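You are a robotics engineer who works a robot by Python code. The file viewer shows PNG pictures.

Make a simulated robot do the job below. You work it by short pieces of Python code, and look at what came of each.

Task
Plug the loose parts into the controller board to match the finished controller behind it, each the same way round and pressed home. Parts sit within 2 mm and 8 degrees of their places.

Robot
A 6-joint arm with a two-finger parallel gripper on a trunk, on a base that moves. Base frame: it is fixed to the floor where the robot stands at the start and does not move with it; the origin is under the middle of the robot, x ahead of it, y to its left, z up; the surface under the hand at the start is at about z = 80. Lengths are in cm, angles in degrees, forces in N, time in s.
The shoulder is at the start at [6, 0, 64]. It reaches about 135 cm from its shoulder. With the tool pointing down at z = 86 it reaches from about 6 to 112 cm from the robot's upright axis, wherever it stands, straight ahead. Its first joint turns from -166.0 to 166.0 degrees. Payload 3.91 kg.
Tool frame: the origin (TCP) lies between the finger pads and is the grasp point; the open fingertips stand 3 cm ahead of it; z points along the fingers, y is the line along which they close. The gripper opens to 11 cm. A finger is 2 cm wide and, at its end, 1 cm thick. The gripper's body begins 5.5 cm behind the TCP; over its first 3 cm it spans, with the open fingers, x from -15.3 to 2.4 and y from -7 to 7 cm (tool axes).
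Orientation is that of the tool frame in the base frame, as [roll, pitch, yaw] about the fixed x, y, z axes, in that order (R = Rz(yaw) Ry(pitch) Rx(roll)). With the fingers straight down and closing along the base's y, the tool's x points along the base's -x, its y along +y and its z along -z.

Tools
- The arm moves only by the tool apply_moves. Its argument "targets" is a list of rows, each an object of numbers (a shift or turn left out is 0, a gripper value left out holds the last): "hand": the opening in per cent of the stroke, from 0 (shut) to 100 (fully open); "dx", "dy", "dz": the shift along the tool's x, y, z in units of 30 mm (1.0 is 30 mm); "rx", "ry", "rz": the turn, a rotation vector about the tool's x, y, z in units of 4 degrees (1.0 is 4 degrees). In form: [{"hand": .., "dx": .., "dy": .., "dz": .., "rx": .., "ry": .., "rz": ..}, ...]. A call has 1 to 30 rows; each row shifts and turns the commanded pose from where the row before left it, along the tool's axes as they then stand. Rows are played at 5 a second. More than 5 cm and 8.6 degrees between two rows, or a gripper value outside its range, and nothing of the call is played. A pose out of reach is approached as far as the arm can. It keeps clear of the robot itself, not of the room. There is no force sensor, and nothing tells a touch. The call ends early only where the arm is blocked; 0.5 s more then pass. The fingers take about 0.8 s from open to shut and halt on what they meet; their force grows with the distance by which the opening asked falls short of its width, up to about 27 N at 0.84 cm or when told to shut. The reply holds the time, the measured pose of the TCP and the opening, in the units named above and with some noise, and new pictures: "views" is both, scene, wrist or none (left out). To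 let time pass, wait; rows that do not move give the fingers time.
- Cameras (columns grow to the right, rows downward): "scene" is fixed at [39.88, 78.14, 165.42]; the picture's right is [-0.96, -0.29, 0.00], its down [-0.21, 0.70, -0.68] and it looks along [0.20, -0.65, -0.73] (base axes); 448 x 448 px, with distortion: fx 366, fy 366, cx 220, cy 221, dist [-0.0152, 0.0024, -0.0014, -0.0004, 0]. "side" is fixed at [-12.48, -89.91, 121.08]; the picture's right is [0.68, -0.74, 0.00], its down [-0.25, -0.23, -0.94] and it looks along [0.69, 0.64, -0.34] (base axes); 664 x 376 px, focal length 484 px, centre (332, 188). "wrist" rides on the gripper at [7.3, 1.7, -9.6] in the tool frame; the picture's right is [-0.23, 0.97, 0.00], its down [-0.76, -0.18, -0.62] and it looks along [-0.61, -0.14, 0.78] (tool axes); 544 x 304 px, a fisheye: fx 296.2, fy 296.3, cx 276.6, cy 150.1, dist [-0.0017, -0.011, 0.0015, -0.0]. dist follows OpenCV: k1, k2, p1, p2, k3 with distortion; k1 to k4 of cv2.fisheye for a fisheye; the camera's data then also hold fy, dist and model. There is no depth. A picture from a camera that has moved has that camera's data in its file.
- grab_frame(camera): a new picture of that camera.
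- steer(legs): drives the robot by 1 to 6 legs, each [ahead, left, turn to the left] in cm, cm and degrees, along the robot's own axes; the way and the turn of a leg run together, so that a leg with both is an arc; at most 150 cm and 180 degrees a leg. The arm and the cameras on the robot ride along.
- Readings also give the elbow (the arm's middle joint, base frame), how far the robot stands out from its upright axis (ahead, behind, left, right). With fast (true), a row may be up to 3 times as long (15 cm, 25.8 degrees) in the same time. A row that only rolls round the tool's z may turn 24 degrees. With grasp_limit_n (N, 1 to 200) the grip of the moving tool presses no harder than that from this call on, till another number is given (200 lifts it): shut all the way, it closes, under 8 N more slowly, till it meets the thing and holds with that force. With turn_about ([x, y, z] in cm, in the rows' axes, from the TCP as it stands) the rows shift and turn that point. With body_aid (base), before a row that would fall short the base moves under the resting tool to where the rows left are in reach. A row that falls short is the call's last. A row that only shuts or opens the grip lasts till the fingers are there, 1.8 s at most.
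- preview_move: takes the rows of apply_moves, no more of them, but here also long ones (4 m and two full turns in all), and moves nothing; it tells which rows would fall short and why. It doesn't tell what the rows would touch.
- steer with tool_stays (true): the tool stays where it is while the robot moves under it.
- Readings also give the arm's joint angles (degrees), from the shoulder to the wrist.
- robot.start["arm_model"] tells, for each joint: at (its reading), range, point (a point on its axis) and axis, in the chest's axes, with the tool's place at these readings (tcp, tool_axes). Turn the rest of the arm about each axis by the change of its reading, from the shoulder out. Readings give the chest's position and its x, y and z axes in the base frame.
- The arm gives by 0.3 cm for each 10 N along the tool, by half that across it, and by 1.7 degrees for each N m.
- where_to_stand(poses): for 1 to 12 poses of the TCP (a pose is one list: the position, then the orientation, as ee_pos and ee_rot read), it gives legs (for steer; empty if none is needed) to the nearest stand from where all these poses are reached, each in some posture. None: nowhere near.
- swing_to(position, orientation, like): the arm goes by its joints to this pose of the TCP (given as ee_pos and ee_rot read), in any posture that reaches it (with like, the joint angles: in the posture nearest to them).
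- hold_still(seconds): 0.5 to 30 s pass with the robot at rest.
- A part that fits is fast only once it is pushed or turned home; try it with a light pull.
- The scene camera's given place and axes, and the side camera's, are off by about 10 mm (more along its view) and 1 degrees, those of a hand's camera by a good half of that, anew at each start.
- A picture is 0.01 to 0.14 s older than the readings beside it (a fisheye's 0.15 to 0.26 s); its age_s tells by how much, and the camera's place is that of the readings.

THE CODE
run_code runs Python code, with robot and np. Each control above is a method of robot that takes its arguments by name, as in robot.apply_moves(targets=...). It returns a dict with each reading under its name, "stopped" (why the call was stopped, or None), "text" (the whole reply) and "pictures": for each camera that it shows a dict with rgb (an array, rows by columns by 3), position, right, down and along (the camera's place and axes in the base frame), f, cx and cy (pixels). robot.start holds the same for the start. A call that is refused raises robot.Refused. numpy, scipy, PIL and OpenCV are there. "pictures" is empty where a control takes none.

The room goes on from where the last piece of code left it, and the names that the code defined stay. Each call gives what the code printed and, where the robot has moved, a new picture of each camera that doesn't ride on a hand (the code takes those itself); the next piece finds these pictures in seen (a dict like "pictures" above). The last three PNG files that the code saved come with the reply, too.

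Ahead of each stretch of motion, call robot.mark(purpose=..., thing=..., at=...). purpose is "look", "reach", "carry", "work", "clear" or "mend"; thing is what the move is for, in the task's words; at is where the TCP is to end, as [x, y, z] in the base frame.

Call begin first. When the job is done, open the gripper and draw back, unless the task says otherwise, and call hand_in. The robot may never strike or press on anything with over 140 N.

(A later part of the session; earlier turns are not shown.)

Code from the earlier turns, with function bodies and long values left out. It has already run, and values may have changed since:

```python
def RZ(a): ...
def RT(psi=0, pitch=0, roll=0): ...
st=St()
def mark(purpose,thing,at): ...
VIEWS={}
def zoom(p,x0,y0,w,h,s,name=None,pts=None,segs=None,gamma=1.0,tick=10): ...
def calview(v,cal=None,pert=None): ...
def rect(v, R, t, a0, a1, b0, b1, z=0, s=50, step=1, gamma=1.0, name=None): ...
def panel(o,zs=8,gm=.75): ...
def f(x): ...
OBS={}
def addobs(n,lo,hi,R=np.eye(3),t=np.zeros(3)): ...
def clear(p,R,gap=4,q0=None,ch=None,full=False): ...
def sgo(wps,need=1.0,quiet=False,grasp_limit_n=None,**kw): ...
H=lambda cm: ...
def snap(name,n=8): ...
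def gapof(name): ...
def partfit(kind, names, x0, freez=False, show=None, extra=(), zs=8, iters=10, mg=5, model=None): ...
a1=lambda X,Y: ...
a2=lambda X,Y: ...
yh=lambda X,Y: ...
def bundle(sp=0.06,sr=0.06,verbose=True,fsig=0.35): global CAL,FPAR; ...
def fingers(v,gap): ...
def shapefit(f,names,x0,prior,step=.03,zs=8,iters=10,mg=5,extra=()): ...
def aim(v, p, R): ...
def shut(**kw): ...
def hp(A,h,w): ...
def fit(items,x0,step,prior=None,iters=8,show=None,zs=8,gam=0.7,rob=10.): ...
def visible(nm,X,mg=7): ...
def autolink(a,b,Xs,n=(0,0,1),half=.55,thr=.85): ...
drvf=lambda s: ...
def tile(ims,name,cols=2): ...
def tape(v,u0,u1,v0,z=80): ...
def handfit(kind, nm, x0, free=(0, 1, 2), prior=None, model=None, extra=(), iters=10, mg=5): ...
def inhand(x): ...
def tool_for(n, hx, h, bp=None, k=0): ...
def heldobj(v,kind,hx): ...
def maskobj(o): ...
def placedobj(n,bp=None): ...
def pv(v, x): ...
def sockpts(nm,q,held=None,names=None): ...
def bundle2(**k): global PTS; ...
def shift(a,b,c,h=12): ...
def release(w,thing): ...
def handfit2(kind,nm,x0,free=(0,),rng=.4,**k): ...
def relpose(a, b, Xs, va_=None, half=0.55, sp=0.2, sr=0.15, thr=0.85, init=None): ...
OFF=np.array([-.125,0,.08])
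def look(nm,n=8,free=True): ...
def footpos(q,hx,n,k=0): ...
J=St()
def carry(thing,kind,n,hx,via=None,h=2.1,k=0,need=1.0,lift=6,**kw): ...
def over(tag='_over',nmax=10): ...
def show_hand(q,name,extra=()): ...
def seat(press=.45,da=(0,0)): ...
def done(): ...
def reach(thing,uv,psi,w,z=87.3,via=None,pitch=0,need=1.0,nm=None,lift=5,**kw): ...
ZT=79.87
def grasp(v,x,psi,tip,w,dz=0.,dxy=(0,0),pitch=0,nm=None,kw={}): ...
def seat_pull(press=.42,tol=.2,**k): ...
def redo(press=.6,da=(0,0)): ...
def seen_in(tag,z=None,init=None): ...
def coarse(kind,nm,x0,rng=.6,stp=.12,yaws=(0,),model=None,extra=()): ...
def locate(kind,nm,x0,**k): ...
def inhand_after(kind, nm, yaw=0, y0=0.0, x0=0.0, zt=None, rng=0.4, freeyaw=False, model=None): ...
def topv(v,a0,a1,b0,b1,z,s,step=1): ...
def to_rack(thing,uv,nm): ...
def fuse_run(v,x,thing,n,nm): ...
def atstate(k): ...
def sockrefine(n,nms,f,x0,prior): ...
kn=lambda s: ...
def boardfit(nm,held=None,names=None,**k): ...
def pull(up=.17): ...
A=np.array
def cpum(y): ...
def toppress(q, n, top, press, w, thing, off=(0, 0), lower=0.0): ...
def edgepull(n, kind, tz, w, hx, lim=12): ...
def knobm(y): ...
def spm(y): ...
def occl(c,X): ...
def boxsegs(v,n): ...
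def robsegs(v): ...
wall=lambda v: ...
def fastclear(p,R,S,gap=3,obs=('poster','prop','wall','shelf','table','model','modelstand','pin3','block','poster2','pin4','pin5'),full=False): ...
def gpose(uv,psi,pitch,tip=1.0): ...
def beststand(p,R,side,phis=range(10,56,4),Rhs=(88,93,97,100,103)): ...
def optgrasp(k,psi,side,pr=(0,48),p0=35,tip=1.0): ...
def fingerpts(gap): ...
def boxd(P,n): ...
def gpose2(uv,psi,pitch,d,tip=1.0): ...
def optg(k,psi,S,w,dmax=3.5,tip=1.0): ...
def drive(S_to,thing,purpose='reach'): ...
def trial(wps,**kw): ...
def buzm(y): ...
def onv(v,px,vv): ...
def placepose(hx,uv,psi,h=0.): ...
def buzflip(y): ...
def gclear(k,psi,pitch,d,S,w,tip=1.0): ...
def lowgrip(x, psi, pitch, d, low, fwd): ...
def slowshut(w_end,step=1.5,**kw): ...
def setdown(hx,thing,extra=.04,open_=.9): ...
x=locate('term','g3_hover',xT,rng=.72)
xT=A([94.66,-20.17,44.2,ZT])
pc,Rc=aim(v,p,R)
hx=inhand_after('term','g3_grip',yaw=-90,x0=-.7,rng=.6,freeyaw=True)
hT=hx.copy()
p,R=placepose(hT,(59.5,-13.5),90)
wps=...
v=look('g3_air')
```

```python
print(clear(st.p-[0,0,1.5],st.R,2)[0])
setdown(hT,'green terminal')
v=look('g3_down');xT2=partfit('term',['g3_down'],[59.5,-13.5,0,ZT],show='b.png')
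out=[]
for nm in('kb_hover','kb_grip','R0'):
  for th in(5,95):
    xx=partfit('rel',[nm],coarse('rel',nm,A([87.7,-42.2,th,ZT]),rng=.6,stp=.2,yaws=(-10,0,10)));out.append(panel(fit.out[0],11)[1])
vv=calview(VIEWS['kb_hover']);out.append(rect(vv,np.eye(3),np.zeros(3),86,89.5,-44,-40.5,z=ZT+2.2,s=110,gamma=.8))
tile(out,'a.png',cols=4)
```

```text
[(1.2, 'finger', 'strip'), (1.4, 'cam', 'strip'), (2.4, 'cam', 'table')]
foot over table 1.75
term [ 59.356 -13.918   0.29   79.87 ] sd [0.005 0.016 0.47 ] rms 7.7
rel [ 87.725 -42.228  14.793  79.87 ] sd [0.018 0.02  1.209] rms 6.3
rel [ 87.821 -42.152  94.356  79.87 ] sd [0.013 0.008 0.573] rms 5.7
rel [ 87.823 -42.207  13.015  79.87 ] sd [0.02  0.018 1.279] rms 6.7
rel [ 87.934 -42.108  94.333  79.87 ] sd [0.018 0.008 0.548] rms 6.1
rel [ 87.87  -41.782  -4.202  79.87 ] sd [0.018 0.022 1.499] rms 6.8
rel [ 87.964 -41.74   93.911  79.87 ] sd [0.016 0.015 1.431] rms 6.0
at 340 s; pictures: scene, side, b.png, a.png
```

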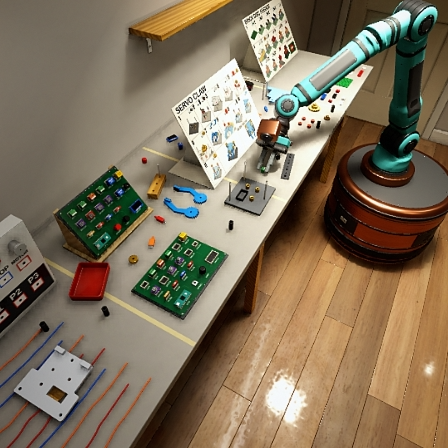

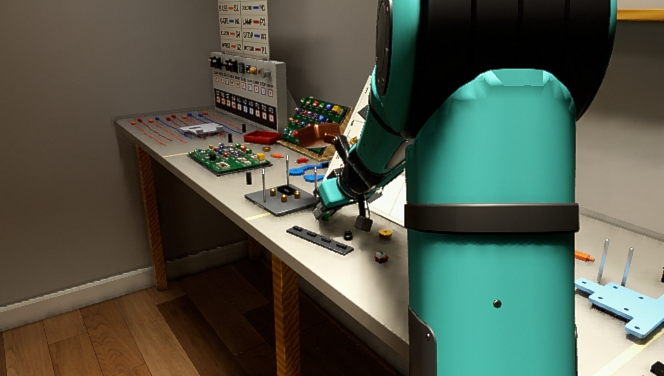

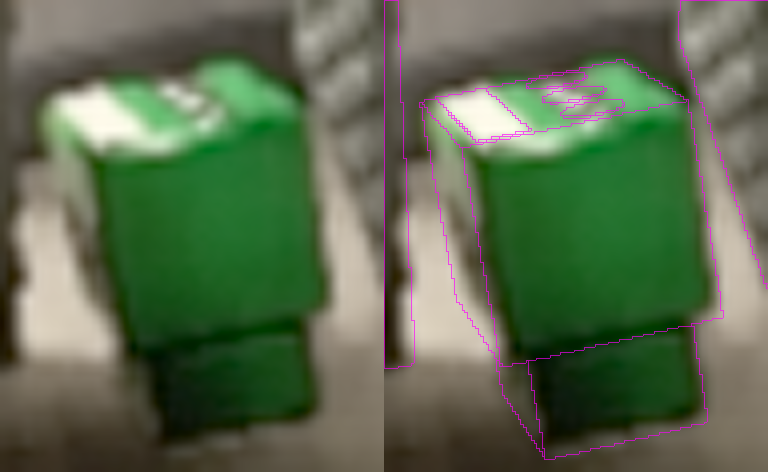

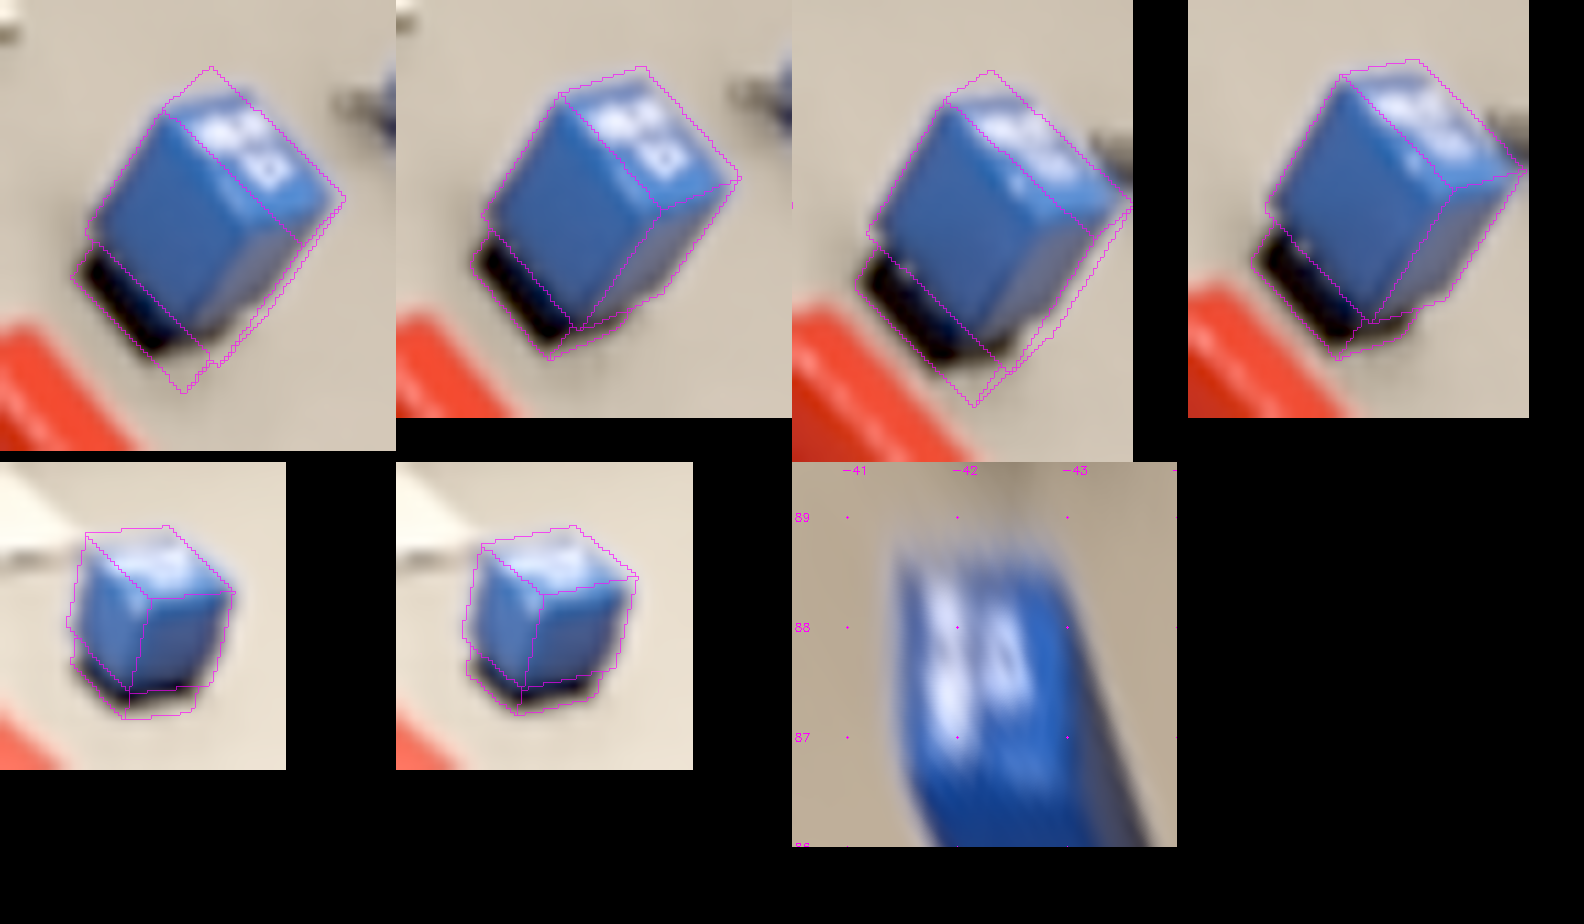

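```python
addobs('term3',(58.6,-14.8,80),(60.2,-13,81.8));OBS.pop('relB')
xR=A([87.92,-41.85,94,ZT])
for psi,pitch,d in((94,15,0),(94,18,0),(94,22,0),(94,16,-1),(-86,-15,0),(-86,-18,0),(4,-15,0),(4,-20,0)):
    p,R=lowgrip(xR,psi,pitch,d,.8,0);g=2*abs(d)+3
    print(psi,pitch,d,clear(p,R,g,full=True)[0][:4],'| up',clear(p+[0,-1,3],R,g)[0][:2])
```

```text
94 15 0 [(-0.2, 'brown', 'prop'), (2.3, 'finger', 'base_plate'), (2.7, 'brown', 'poster'), (4.9, 'wrist', 'poster')] | up [(0.5, 'brown', 'prop'), (1.2, 'brown', 'poster')]
94 18 0 [(-0.1, 'brown', 'prop'), (2.3, 'finger', 'base_plate'), (2.5, 'brown', 'poster'), (5.8, 'teal', 'poster')] | up [(0.9, 'brown', 'prop'), (1.0, 'brown', 'poster')]
94 22 0 [(0.5, 'brown', 'prop'), (2.2, 'brown', 'poster'), (2.4, 'finger', 'base_plate'), (6.3, 'cam', 'pin4')] | up [(0.7, 'brown', 'poster'), (1.8, 'brown', 'prop')]
94 16 -1 [(0.7, 'brown', 'prop'), (2.5, 'finger', 'base_plate'), (3.5, 'brown', 'poster'), (5.6, 'wrist', 'poster')] | up [(1.5, 'brown', 'prop'), (2.0, 'brown', 'poster')]
-86 -15 0 [(2.3, 'finger', 'base_plate'), (4.6, 'brown', 'pin5'), (4.9, 'wrist', 'poster'), (5.1, 'brown', 'table')] | up [(4.4, 'brown', 'pin5'), (4.4, 'cam', 'poster')]
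-86 -18 0 [(2.3, 'finger', 'base_plate'), (4.2, 'brown', 'table'), (4.3, 'brown', 'pin5'), (5.6, 'brown', 'pin4')] | up [(4.2, 'brown', 'pin5'), (4.3, 'cam', 'poster')]
4 -15 0 [(0.8, 'finger', 'base_plate'), (1.0, 'cam', 'poster'), (1.7, 'brown', 'wall'), (2.3, 'fore', 'poster')] | up [(0.8, 'cam', 'poster'), (1.7, 'brown', 'wall')]
4 -20 0 [(0.8, 'finger', 'base_plate'), (0.9, 'brown', 'wall'), (2.0, 'cam', 'poster'), (3.1, 'fore', 'poster')] | up [(0.9, 'brown', 'wall'), (0.9, 'cam', 'poster')]
at 340 s; pictures: none, as the robot has not moved
```

```python
v=reach('blue 5 V relay',xR[:2],-86,3.0,z=87.0,pitch=-14,via=[(st.p+[0,-2,5],None),((60,-34,94),RT(72,28),H(3)),((68,-53,96),RT(5,6)),((85,-53,95),RT(-70,-10))],nm='rb_hover',need=1.3,blend=5)
x=locate('rel','rb_hover',xR,rng=.48,yaws=(-4,0,4))
zoom(v,0,0,544,304,3.4,'a.png',gamma=.7,tick=50)
print([k for k in VIEWS if k[0] in 'CM' or 'rel' in k or 'y' in k[:2]])
tile([rect(v,RZ(x[2]),A([x[0],x[1],ZT]),-1.3,1.3,-1.5,1.5,z=2.2,s=200,step=0,gamma=.8)],'c.png')
```

```text
rows 31 nearest [(0.0, 'finger', 'term3', 0), (0.9, 'cam', 'poster', 26), (1.3, 'finger', 'strip', 0)] joint margin 36 ik 0.00
Traceback (most recent call last):
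  File "code148", line 1, in <module>
    v=reach('blue 5 V relay',xR[:2],-86,3.0,z=87.0,pitch=-14,via=[(st.p+[0,-2,5],None),((60,-34,94),RT(72,28),H(3)),((68,-53,96),RT(5,6)),((85,-53,95),RT(-70,-10))],nm='rb_hover',need=1.3,blend=5)
  File "code48", line 7, in reach
    sgo(wps,need=need,**{**dict(blend=3.5,vend=.8),**kw});return look(nm)
    ~~~^^^^^^^^^^^^^^^^^^^^^^^^^^^^^^^^^^^^^^^^^^^^^^^^^^
  File "code23", line 45, in sgo
    assert d>=need and jm>2 and e<.05,'path too close'
           ^^^^^^^^^^^^^^^^^^^^^^^^^^
AssertionError: path too close
at 340 s; pictures: none, as the robot has not moved
```

```python
tb_=OBS.pop('term3')
R=RT(-86,-14);tg=A([xR[0],xR[1],84.0])-R@[0,0,3]-OFF;mark('reach','blue 5 V relay',tg-[0,0,3])
sgo([(st.p+[0,-2,5],None),((60,-34,94),RT(72,28),H(3)),((68,-53,96),RT(5,6)),((86,-54,95),RT(-68,-10)),((88.3,-47,89.5),R),(tg,R)],need=1.25,blend=5,vend=.8)
OBS['term3']=tb_
v=look('rb_hover')
x=locate('rel','rb_hover',xR,rng=.48,yaws=(-4,0,4))
zoom(v,0,0,544,304,3.4,'a.png',gamma=.7,tick=50)
print([k for k in VIEWS if k[0] in 'CM' or 'rel' in k or 'y' in k[:2]])
tile([rect(v,RZ(x[2]),A([x[0],x[1],ZT]),-1.3,1.3,-1.5,1.5,z=2.2,s=200,step=0,gamma=.8)],'c.png')
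```

```text
rows 31 nearest [(1.3, 'finger', 'strip', 0), (2.2, 'cam', 'strip', 0), (3.2, 'cam', 'table', 0)] joint margin 36 ik 0.00
t346.3 n30 cmd [ 88.119 -43.077  87.134] [-86. -14.   0.] err [-0.1    0.149  0.056] [-0.02   0.29  -0.227] gap 3.01
t347.0 n1 cmd [ 88.096 -42.574  86.831] [-86. -14.   0.] err [-0.223  0.239  0.069] [-0.02   0.29  -0.127] gap 3.01
rel [ 87.879 -42.049  91.216  79.87 ] sd [0.003 0.003 0.242] rms 7.0
['C1', 'C2', 'y_hover', 'y_grip', 'y_over', 'y_in', 'y_in2', 'y_in3', 'y_in4', 'y_pull']
at 347 s; pictures: scene, side, b.png, a.png, c.png
```

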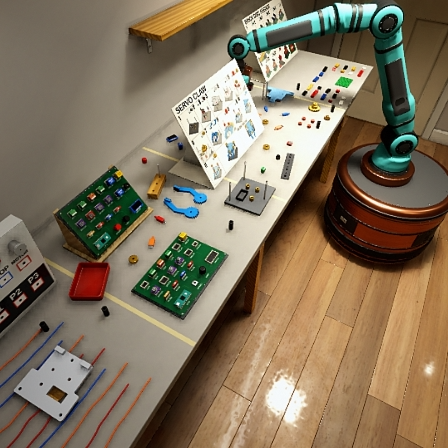

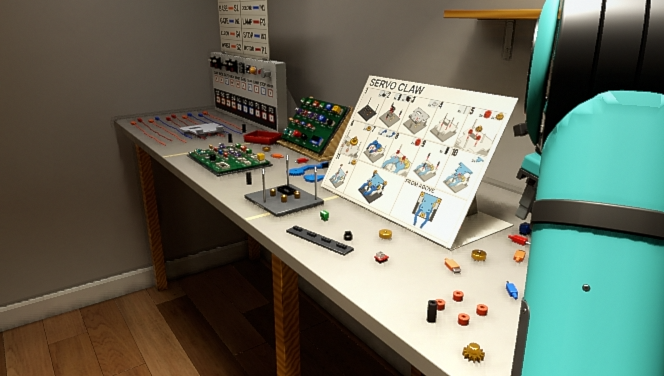

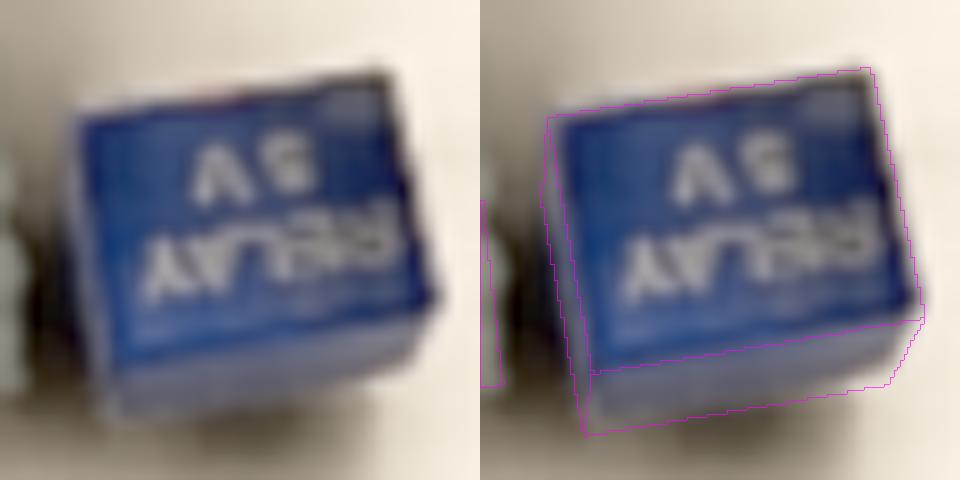

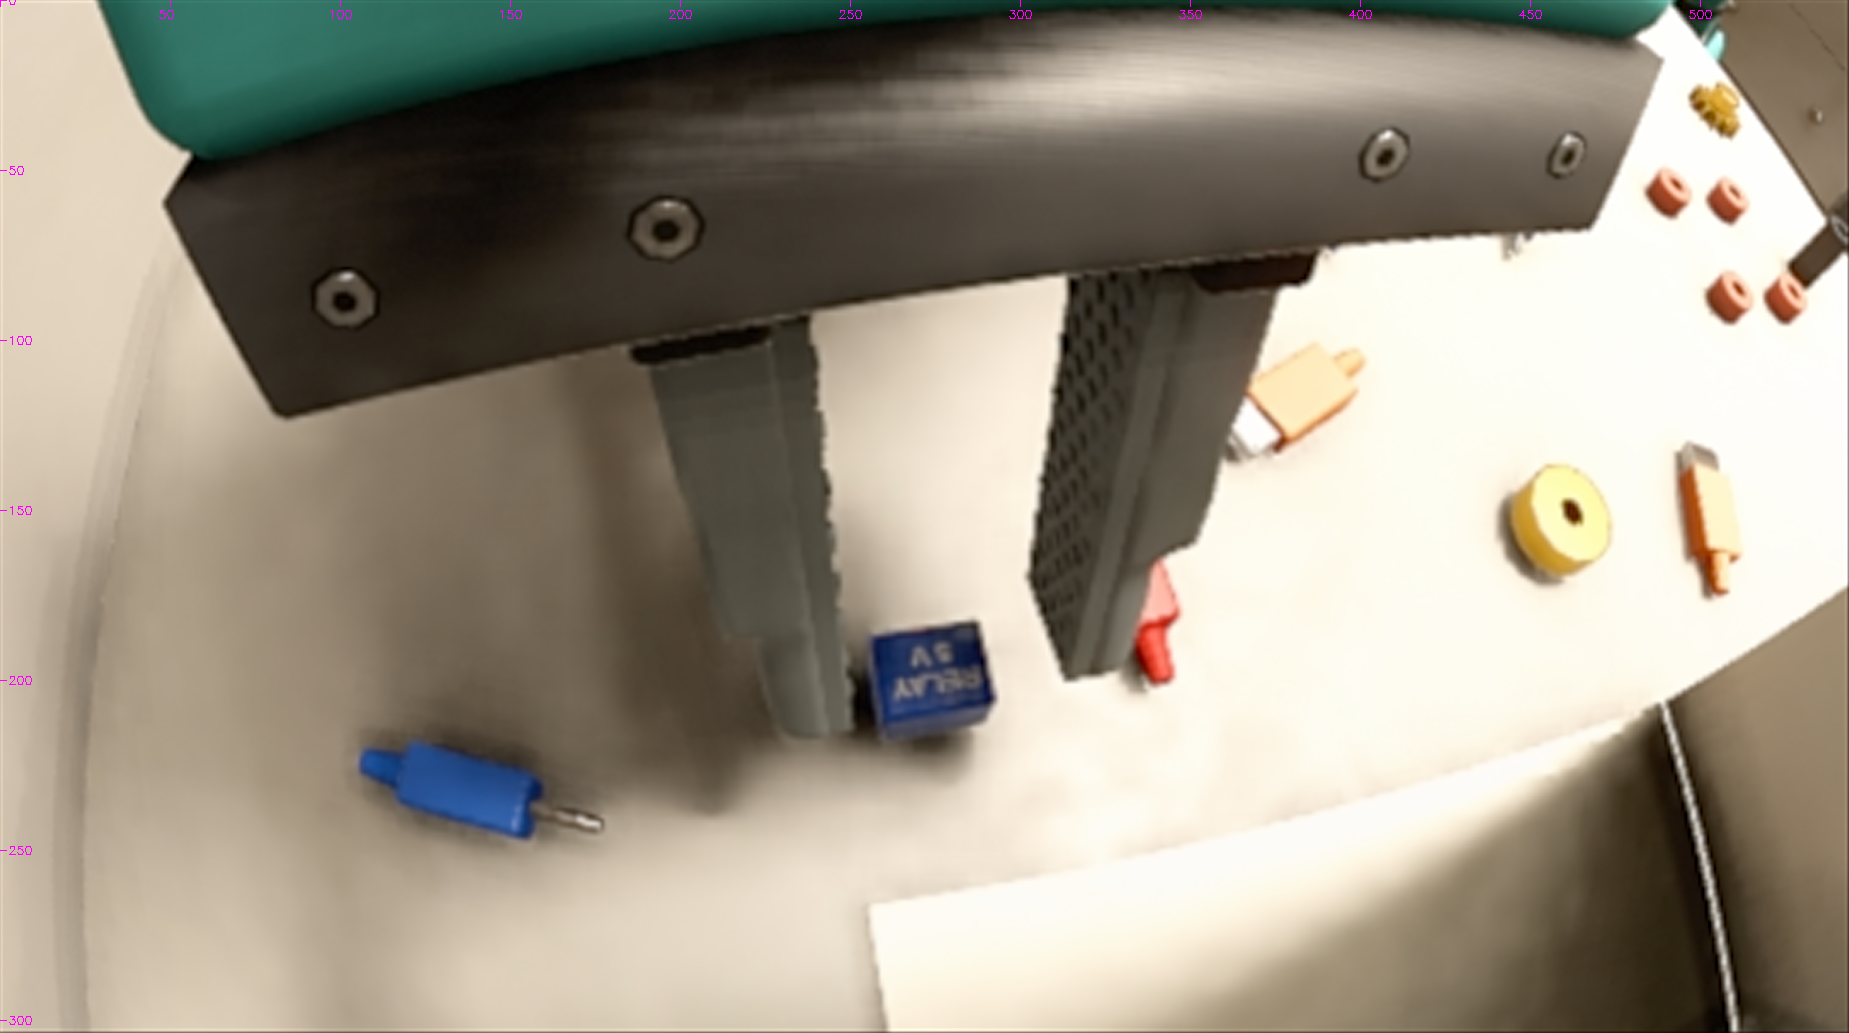

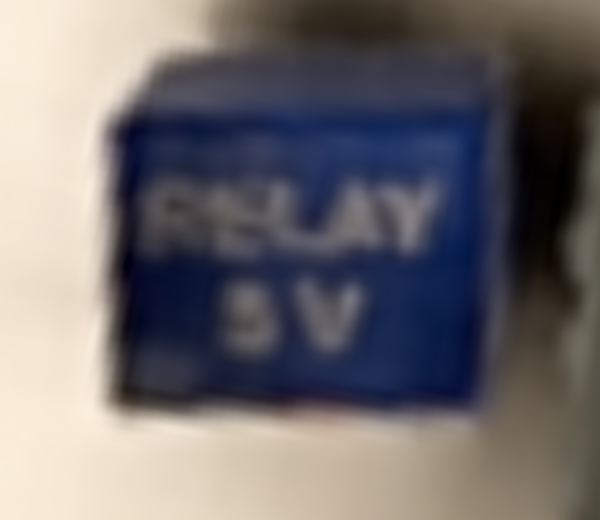

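```python
x[2]=92.5
v=grasp(v,x,x[2]-180,1.15,2.8,pitch=-14,nm='rb_grip')
hx=inhand_after('rel','rb_grip',yaw=180,rng=.3)
h2=handfit('rel','rb_grip',hx,free=(0,1,3))
```

```text
t349.4 n1 cmd [ 88.046 -42.793  83.855] [-87.378 -13.96   -0.338] err [-0.152  0.023  0.105] [0.128 0.258 0.254] gap 1.82
in hand [  0.269   0.    180.      4.102 -13.96 ] slide [-0.005] tips over foot 1.13 rms 6.5 gap 1.82
in hand [  0.259   0.012 180.      4.088 -13.96 ] sd [0.021 0.012 0.029] rms 6.5
at 350 s; pictures: scene, side, c.png
```

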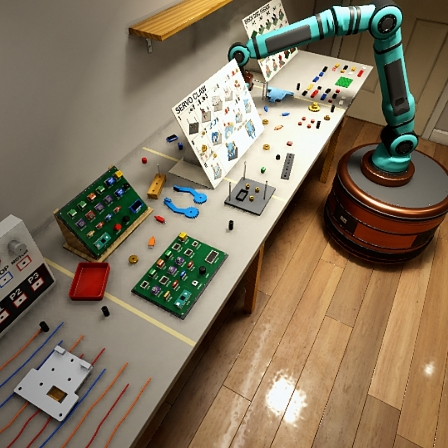

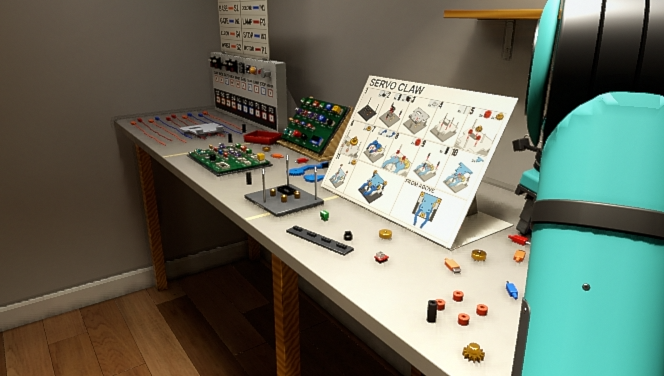

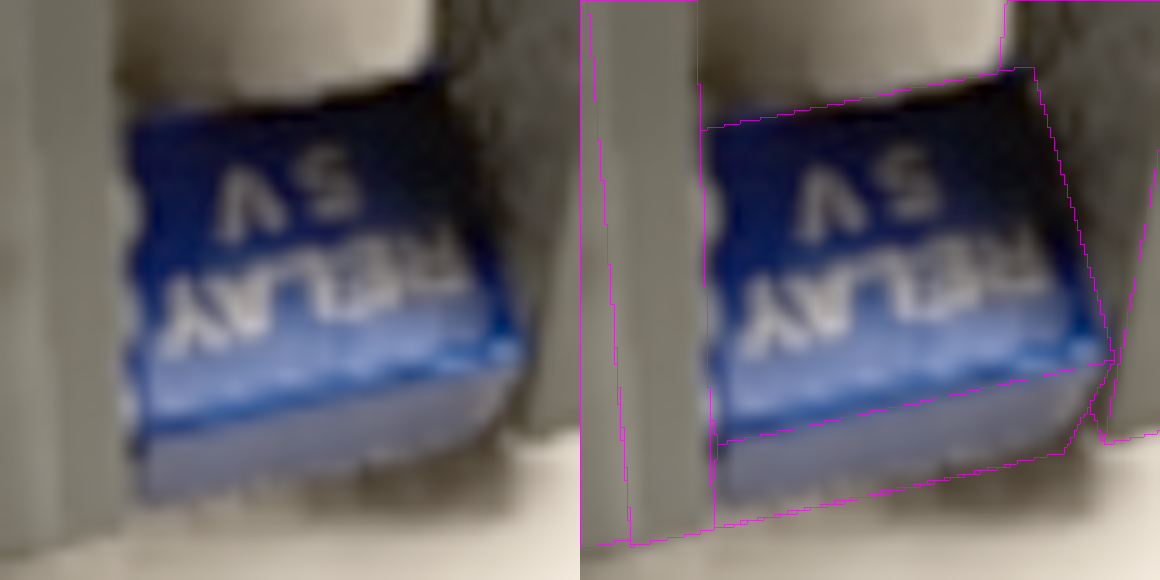

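```python
hR=hx.copy();hR[0]=.263;hR[3]=4.095
mark('carry','blue 5 V relay',(59,-82,97))
sgo([(st.p+[0,-.5,3.5],None),((88,-49,91),None),((82,-56,97),RT(-95,-14)),((59,-82,97),RT(-140,-14))],need=2,blend=5)
drive((19,55),'blue 5 V relay','carry')
v=snap('L0');zoom(v,0,0,544,304,3.4,'a.png',gamma=.7,tick=50);
```

```text
rows 15 nearest [(3.3, 'finger', 'base_plate', 0), (3.5, 'brown', 'poster2', 5), (3.5, 'cam', 'poster', 2)] joint margin 25 ik 0.00
t354.0 n15 cmd [ 59. -82.  97.] [-140.  -14.    0.] err [0.038 0.054 0.22 ] [-0.044  0.355 -0.052] gap 1.82
time_s: 361.1
ee_pos: [70.02, 46.1, 97.18]
ee_rot: [-179.8, -13.7, 27.8]
finger_gap: 1.82
joint angles: [7.2, -23.3, 0.0, 121.4, 8.5, 70.8, 143.0]
elbow: [11.23, 50.84, 120.37]
robot x, y, heading: [24.42, 48.01, 0.1]
stands out: [52.8, 30.5, 30.5, 30.5]
chest position: [30.3, 48.34, 63.89]
chest axes: [[1.0, 0.0006, -0.0011], [-0.0006, 1.0, 0.0001], [0.0011, -0.0001, 1.0]]
time_s: 361.6
ee_pos: [70.02, 46.1, 97.18]
ee_rot: [-179.8, -13.7, 27.8]
finger_gap: 1.82
joint angles: [7.2, -23.3, 0.0, 121.4, 8.5, 70.8, 143.0]
elbow: [11.23, 50.84, 120.37]
robot x, y, heading: [24.42, 48.0, 0.1]
stands out: [52.8, 30.5, 30.5, 30.5]
chest position: [30.3, 48.33, 63.89]
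chest axes: [[1.0, 0.0006, -0.0011], [-0.0006, 1.0, 0.0], [0.0011, 0.0, 1.0]]
yaw by tool -0.15212312870746725 by base -0.2718773296464514 moved [ -0.133 141.597  -0.04 ] asked [ -0.71  143.159   0.   ]
chest [19.59  53.574 63.89 ] cmd [59.03  59.651 97.   ] [-140.262  -14.       0.   ]
at 362 s; pictures: scene, side, a.png
```

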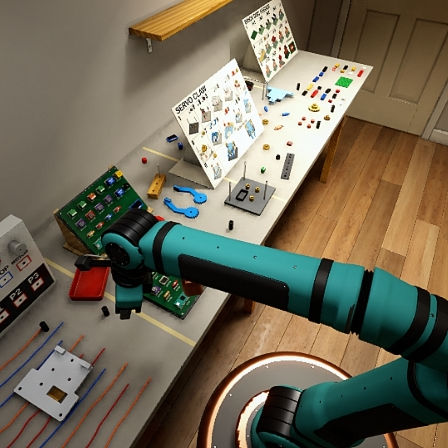

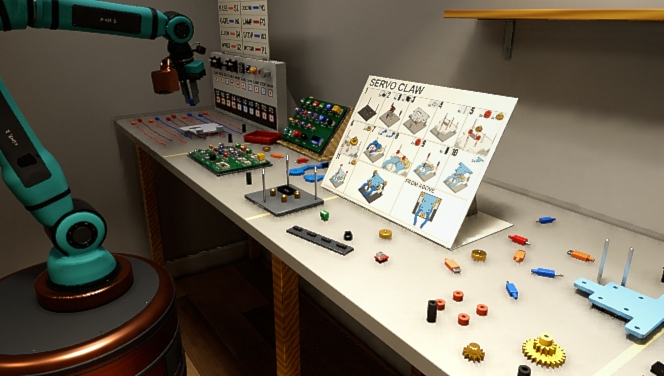

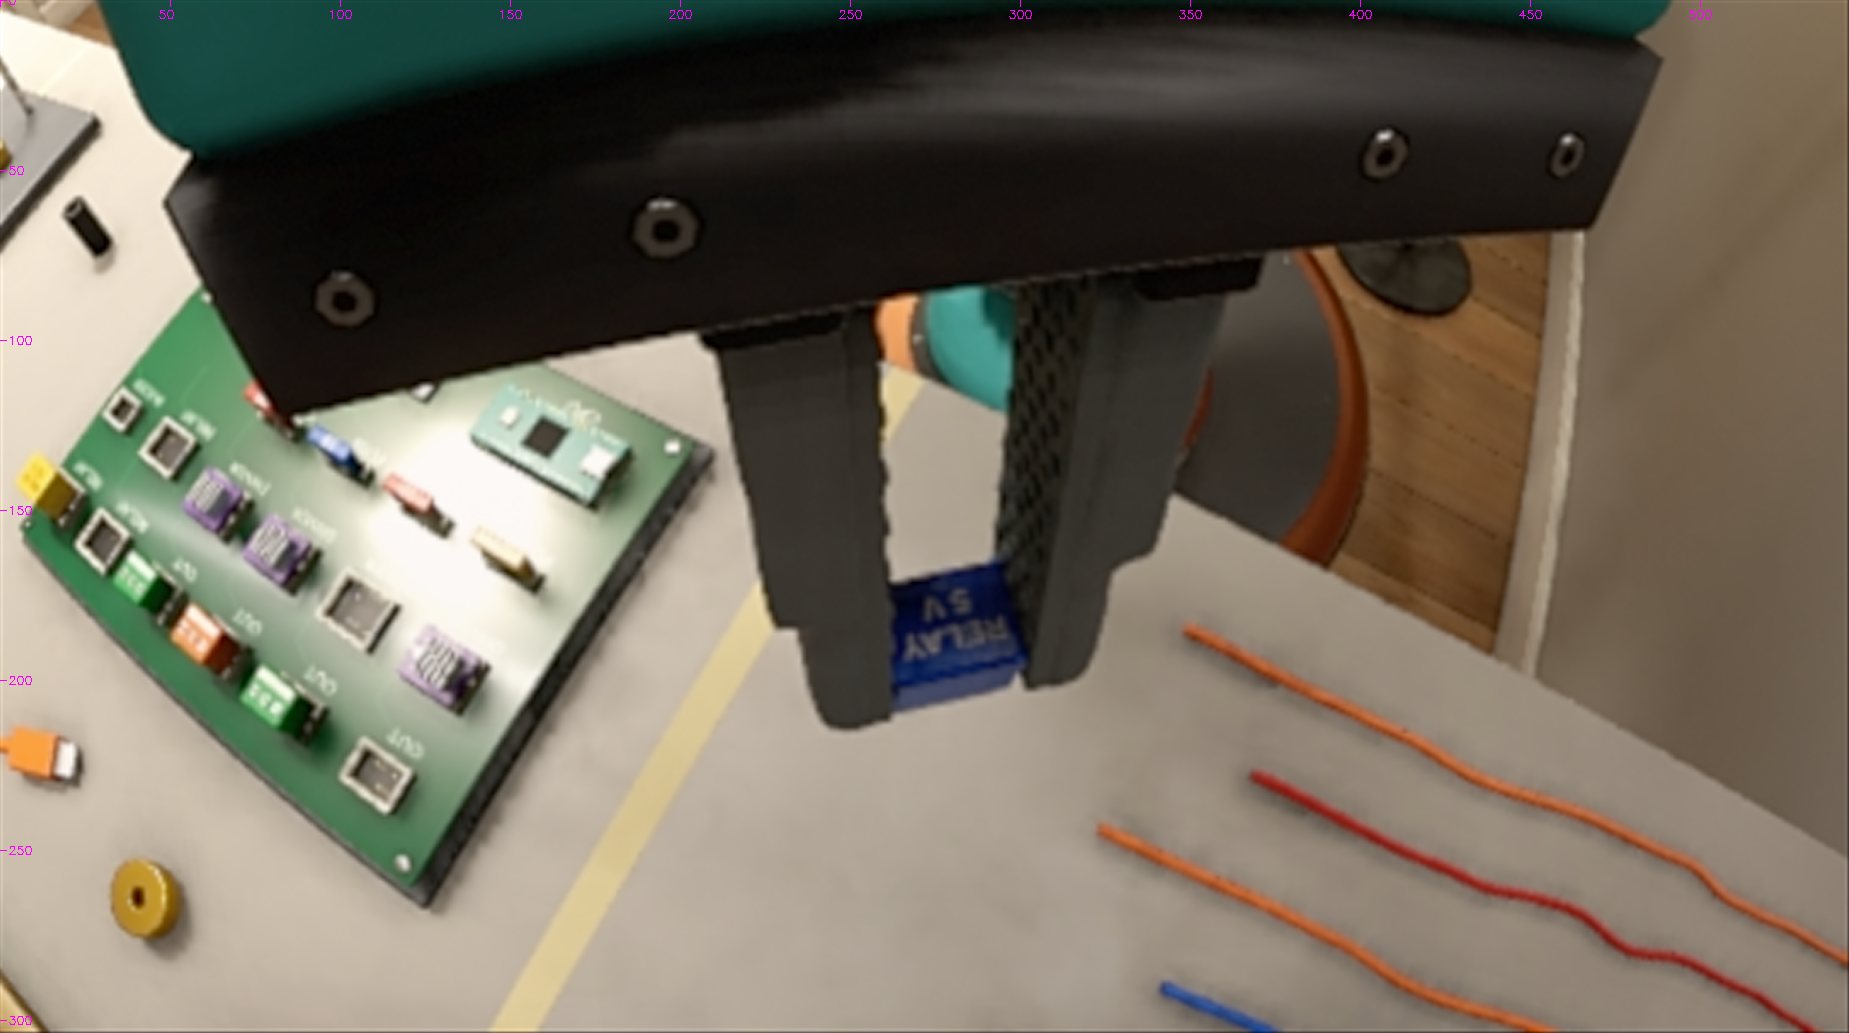

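```python
q=boardfit('L0',('rel',hR),nmax=12);print(q['tp']-st.p)
q=carry('blue 5 V relay','rel','rel3',hR,via=[((61,40,94.5),RT(-170,-14))],need=1.5)
h2=handfit('rel',J.nm,J.hx,free=(0,1))
```

```text
board 12 [ 0.013 -0.022  0.071  0.123 -0.087 -0.035] sd [0.012 0.008 0.013 0.028 0.034 0.022] rms 6.1
[-0.192 -0.015  0.138]
rows 11 nearest [(8.9, 'brown', 'table', 10), (12.1, 'rail', 'table', 10), (12.6, 'rail', 'pin8', 10)] joint margin 22 ik 0.00
t364.9 n11 cmd [61.588 31.941 87.304] [179.851 -13.96    0.   ] err [-0.084  0.188  0.156] [0.    0.36  0.149] gap 1.82
board 10 [ 0.046  0.052  0.045 -0.154  0.027 -0.013] sd [0.003 0.002 0.004 0.02  0.029 0.009] rms 6.5
gap 1.82 seen-cmd [-0.123  0.074  0.116]
foot vs socket (a,b,h) [-0.03   0.056  2.13 ] yaw,pitch,roll [ 0.154  0.455 -0.282]
in hand [  0.283  -0.001 180.      4.095 -13.96 ] sd [0.005 0.013] rms 4.9
at 365 s; pictures: scene, side, b.png, a.png
```

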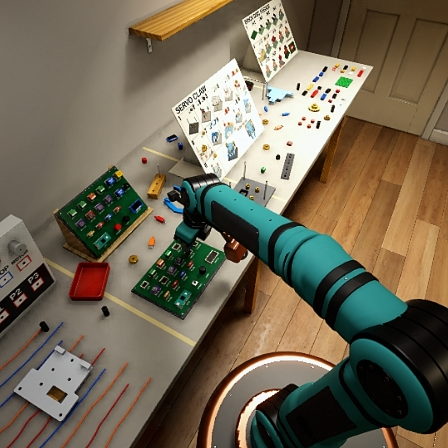

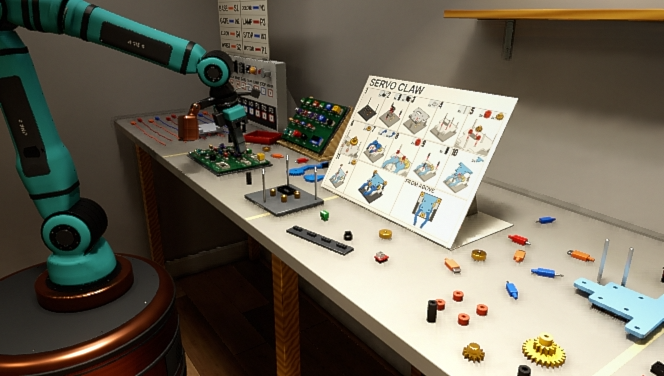

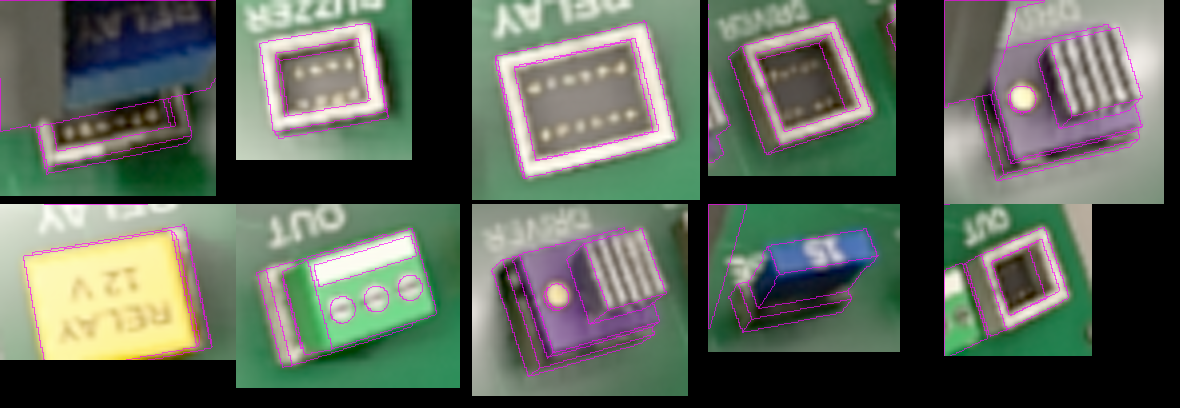

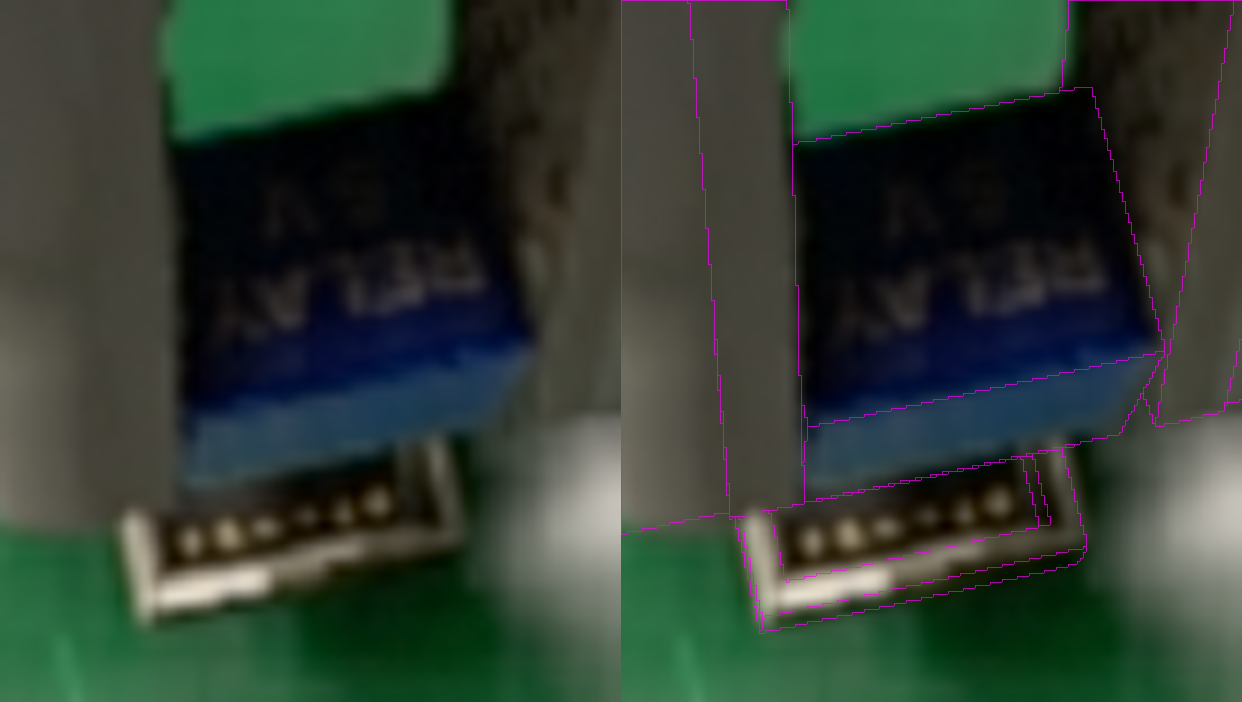

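```python
J.hx[0]=.29
seat_pull(.52)
```

```text
t367.3 n8 cmd [61.612 31.867 84.685] [179.697 -14.414   0.274] err [-0.157  0.109  0.485] [-0.284 -0.085  0.302] gap 1.82
foot vs socket (a,b,h) [ 0.049  0.025 -0.027] yaw,pitch,roll [ 0.19  -0.281 -0.161]
give [0.029 0.034 0.459] by readings 0.39 rms 6.6 gap 1.82 tool over board 4.013
foot vs socket (a,b,h) [ 0.048  0.034 -0.023] yaw,pitch,roll [ 0.104 -0.254  0.009]
give [ 0.03   0.032 -0.165] by readings -0.22 rms 6.6 gap 1.82 tool over board 4.018
rose by 0.005 picture shift [ 0.   -0.25]
at 369 s; pictures: scene, side, a.png, c.png
```

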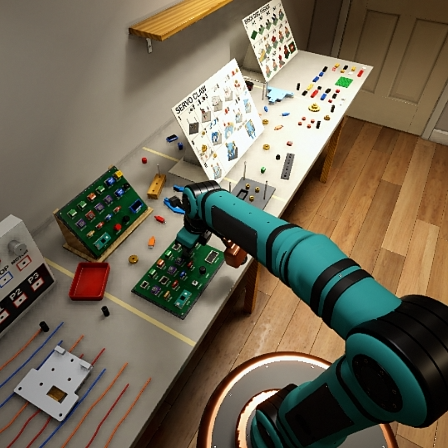

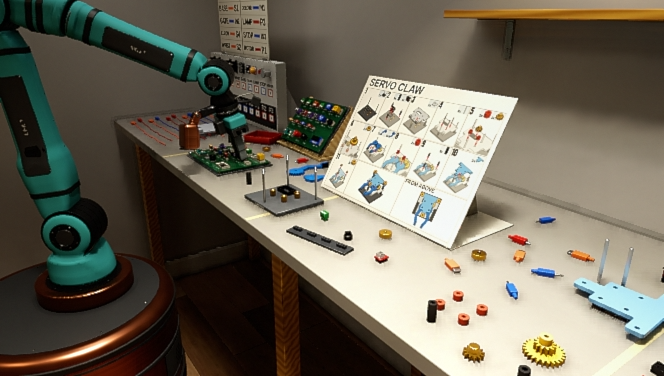

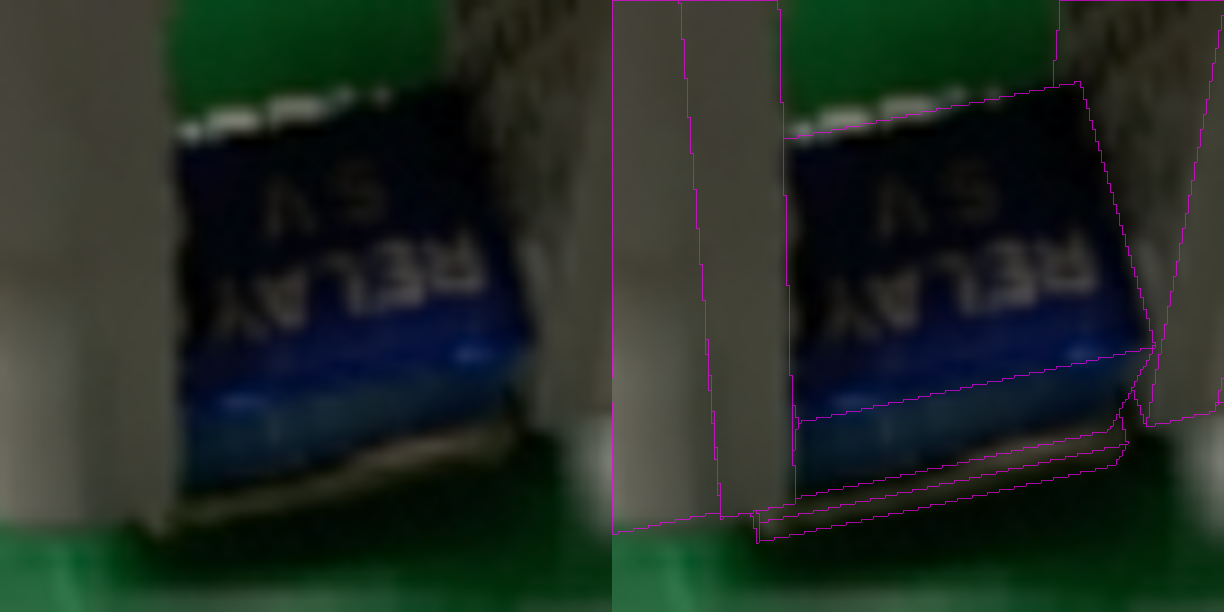

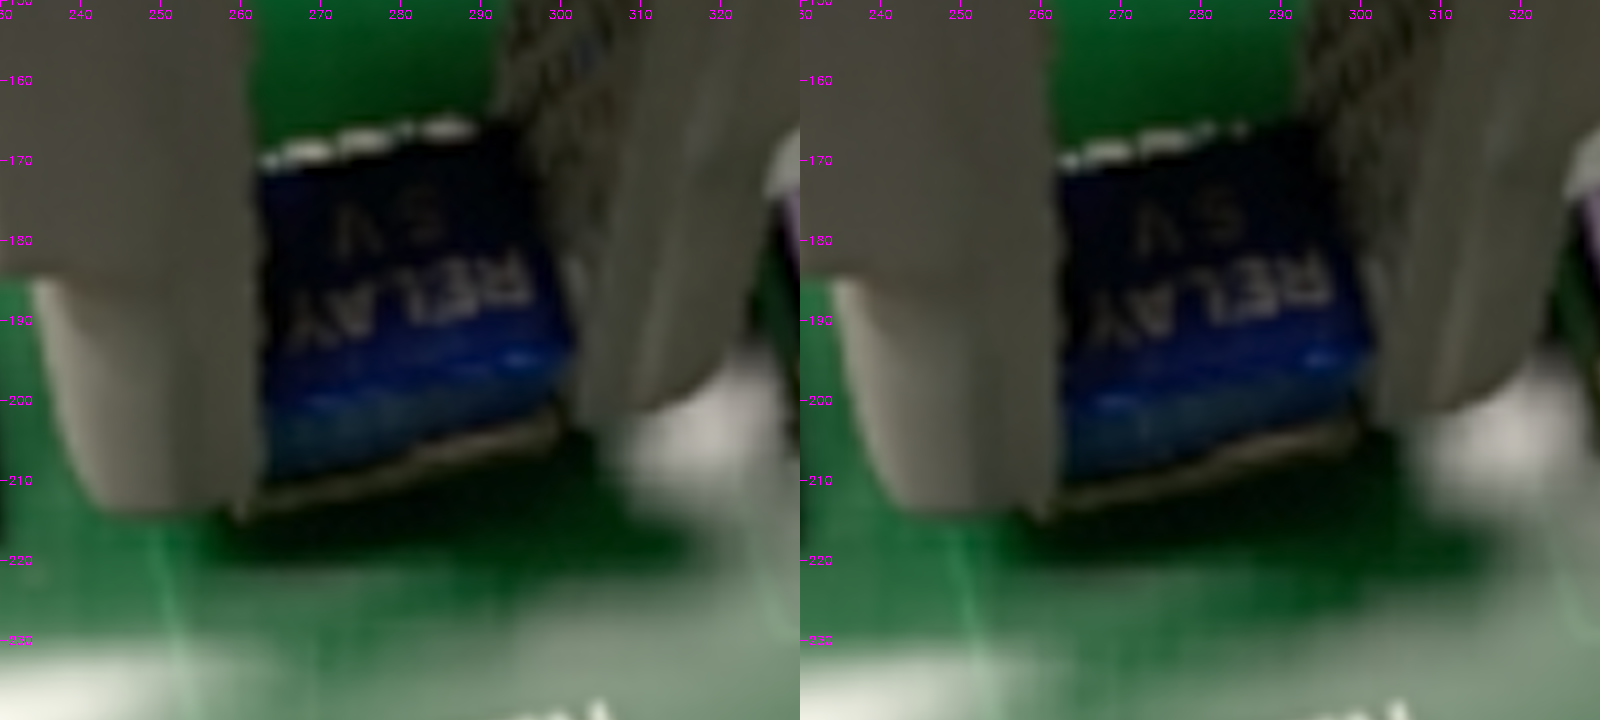

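```python
done();OBS.pop('term3')
v=reach('green terminal',(59.4,-14.0),-90,2.6,z=87.0,via=[(st.p+[0,0,6],None),((58,12,94),RT(-140,-6),H(2.6)),((58.5,-11,94),RT(-93))],nm='g3b_hover',need=1.5)
x=locate('term','g3b_hover',[59.4,-14.0,0,ZT],rng=.6,yaws=(-3,0,3))
zoom(v,0,0,544,304,3.4,'a.png',gamma=.7,tick=50);
```

```text
rows 18 nearest [(2.7, 'finger', 'pin0', 8), (2.8, 'finger', 'pin1', 11), (3.2, 'finger', 'pin2', 10)] joint margin 21 ik 0.00
t373.6 n18 cmd [ 59.525 -14.     86.92 ] [-90.  -0.   0.] err [-0.209  0.099  0.16 ] [-0.101  0.4    0.3  ] gap 2.51
term [ 59.4   -13.666  -0.304  79.87 ] sd [0.003 0.004 0.339] rms 6.0
at 374 s; pictures: scene, side, b.png, a.png
```

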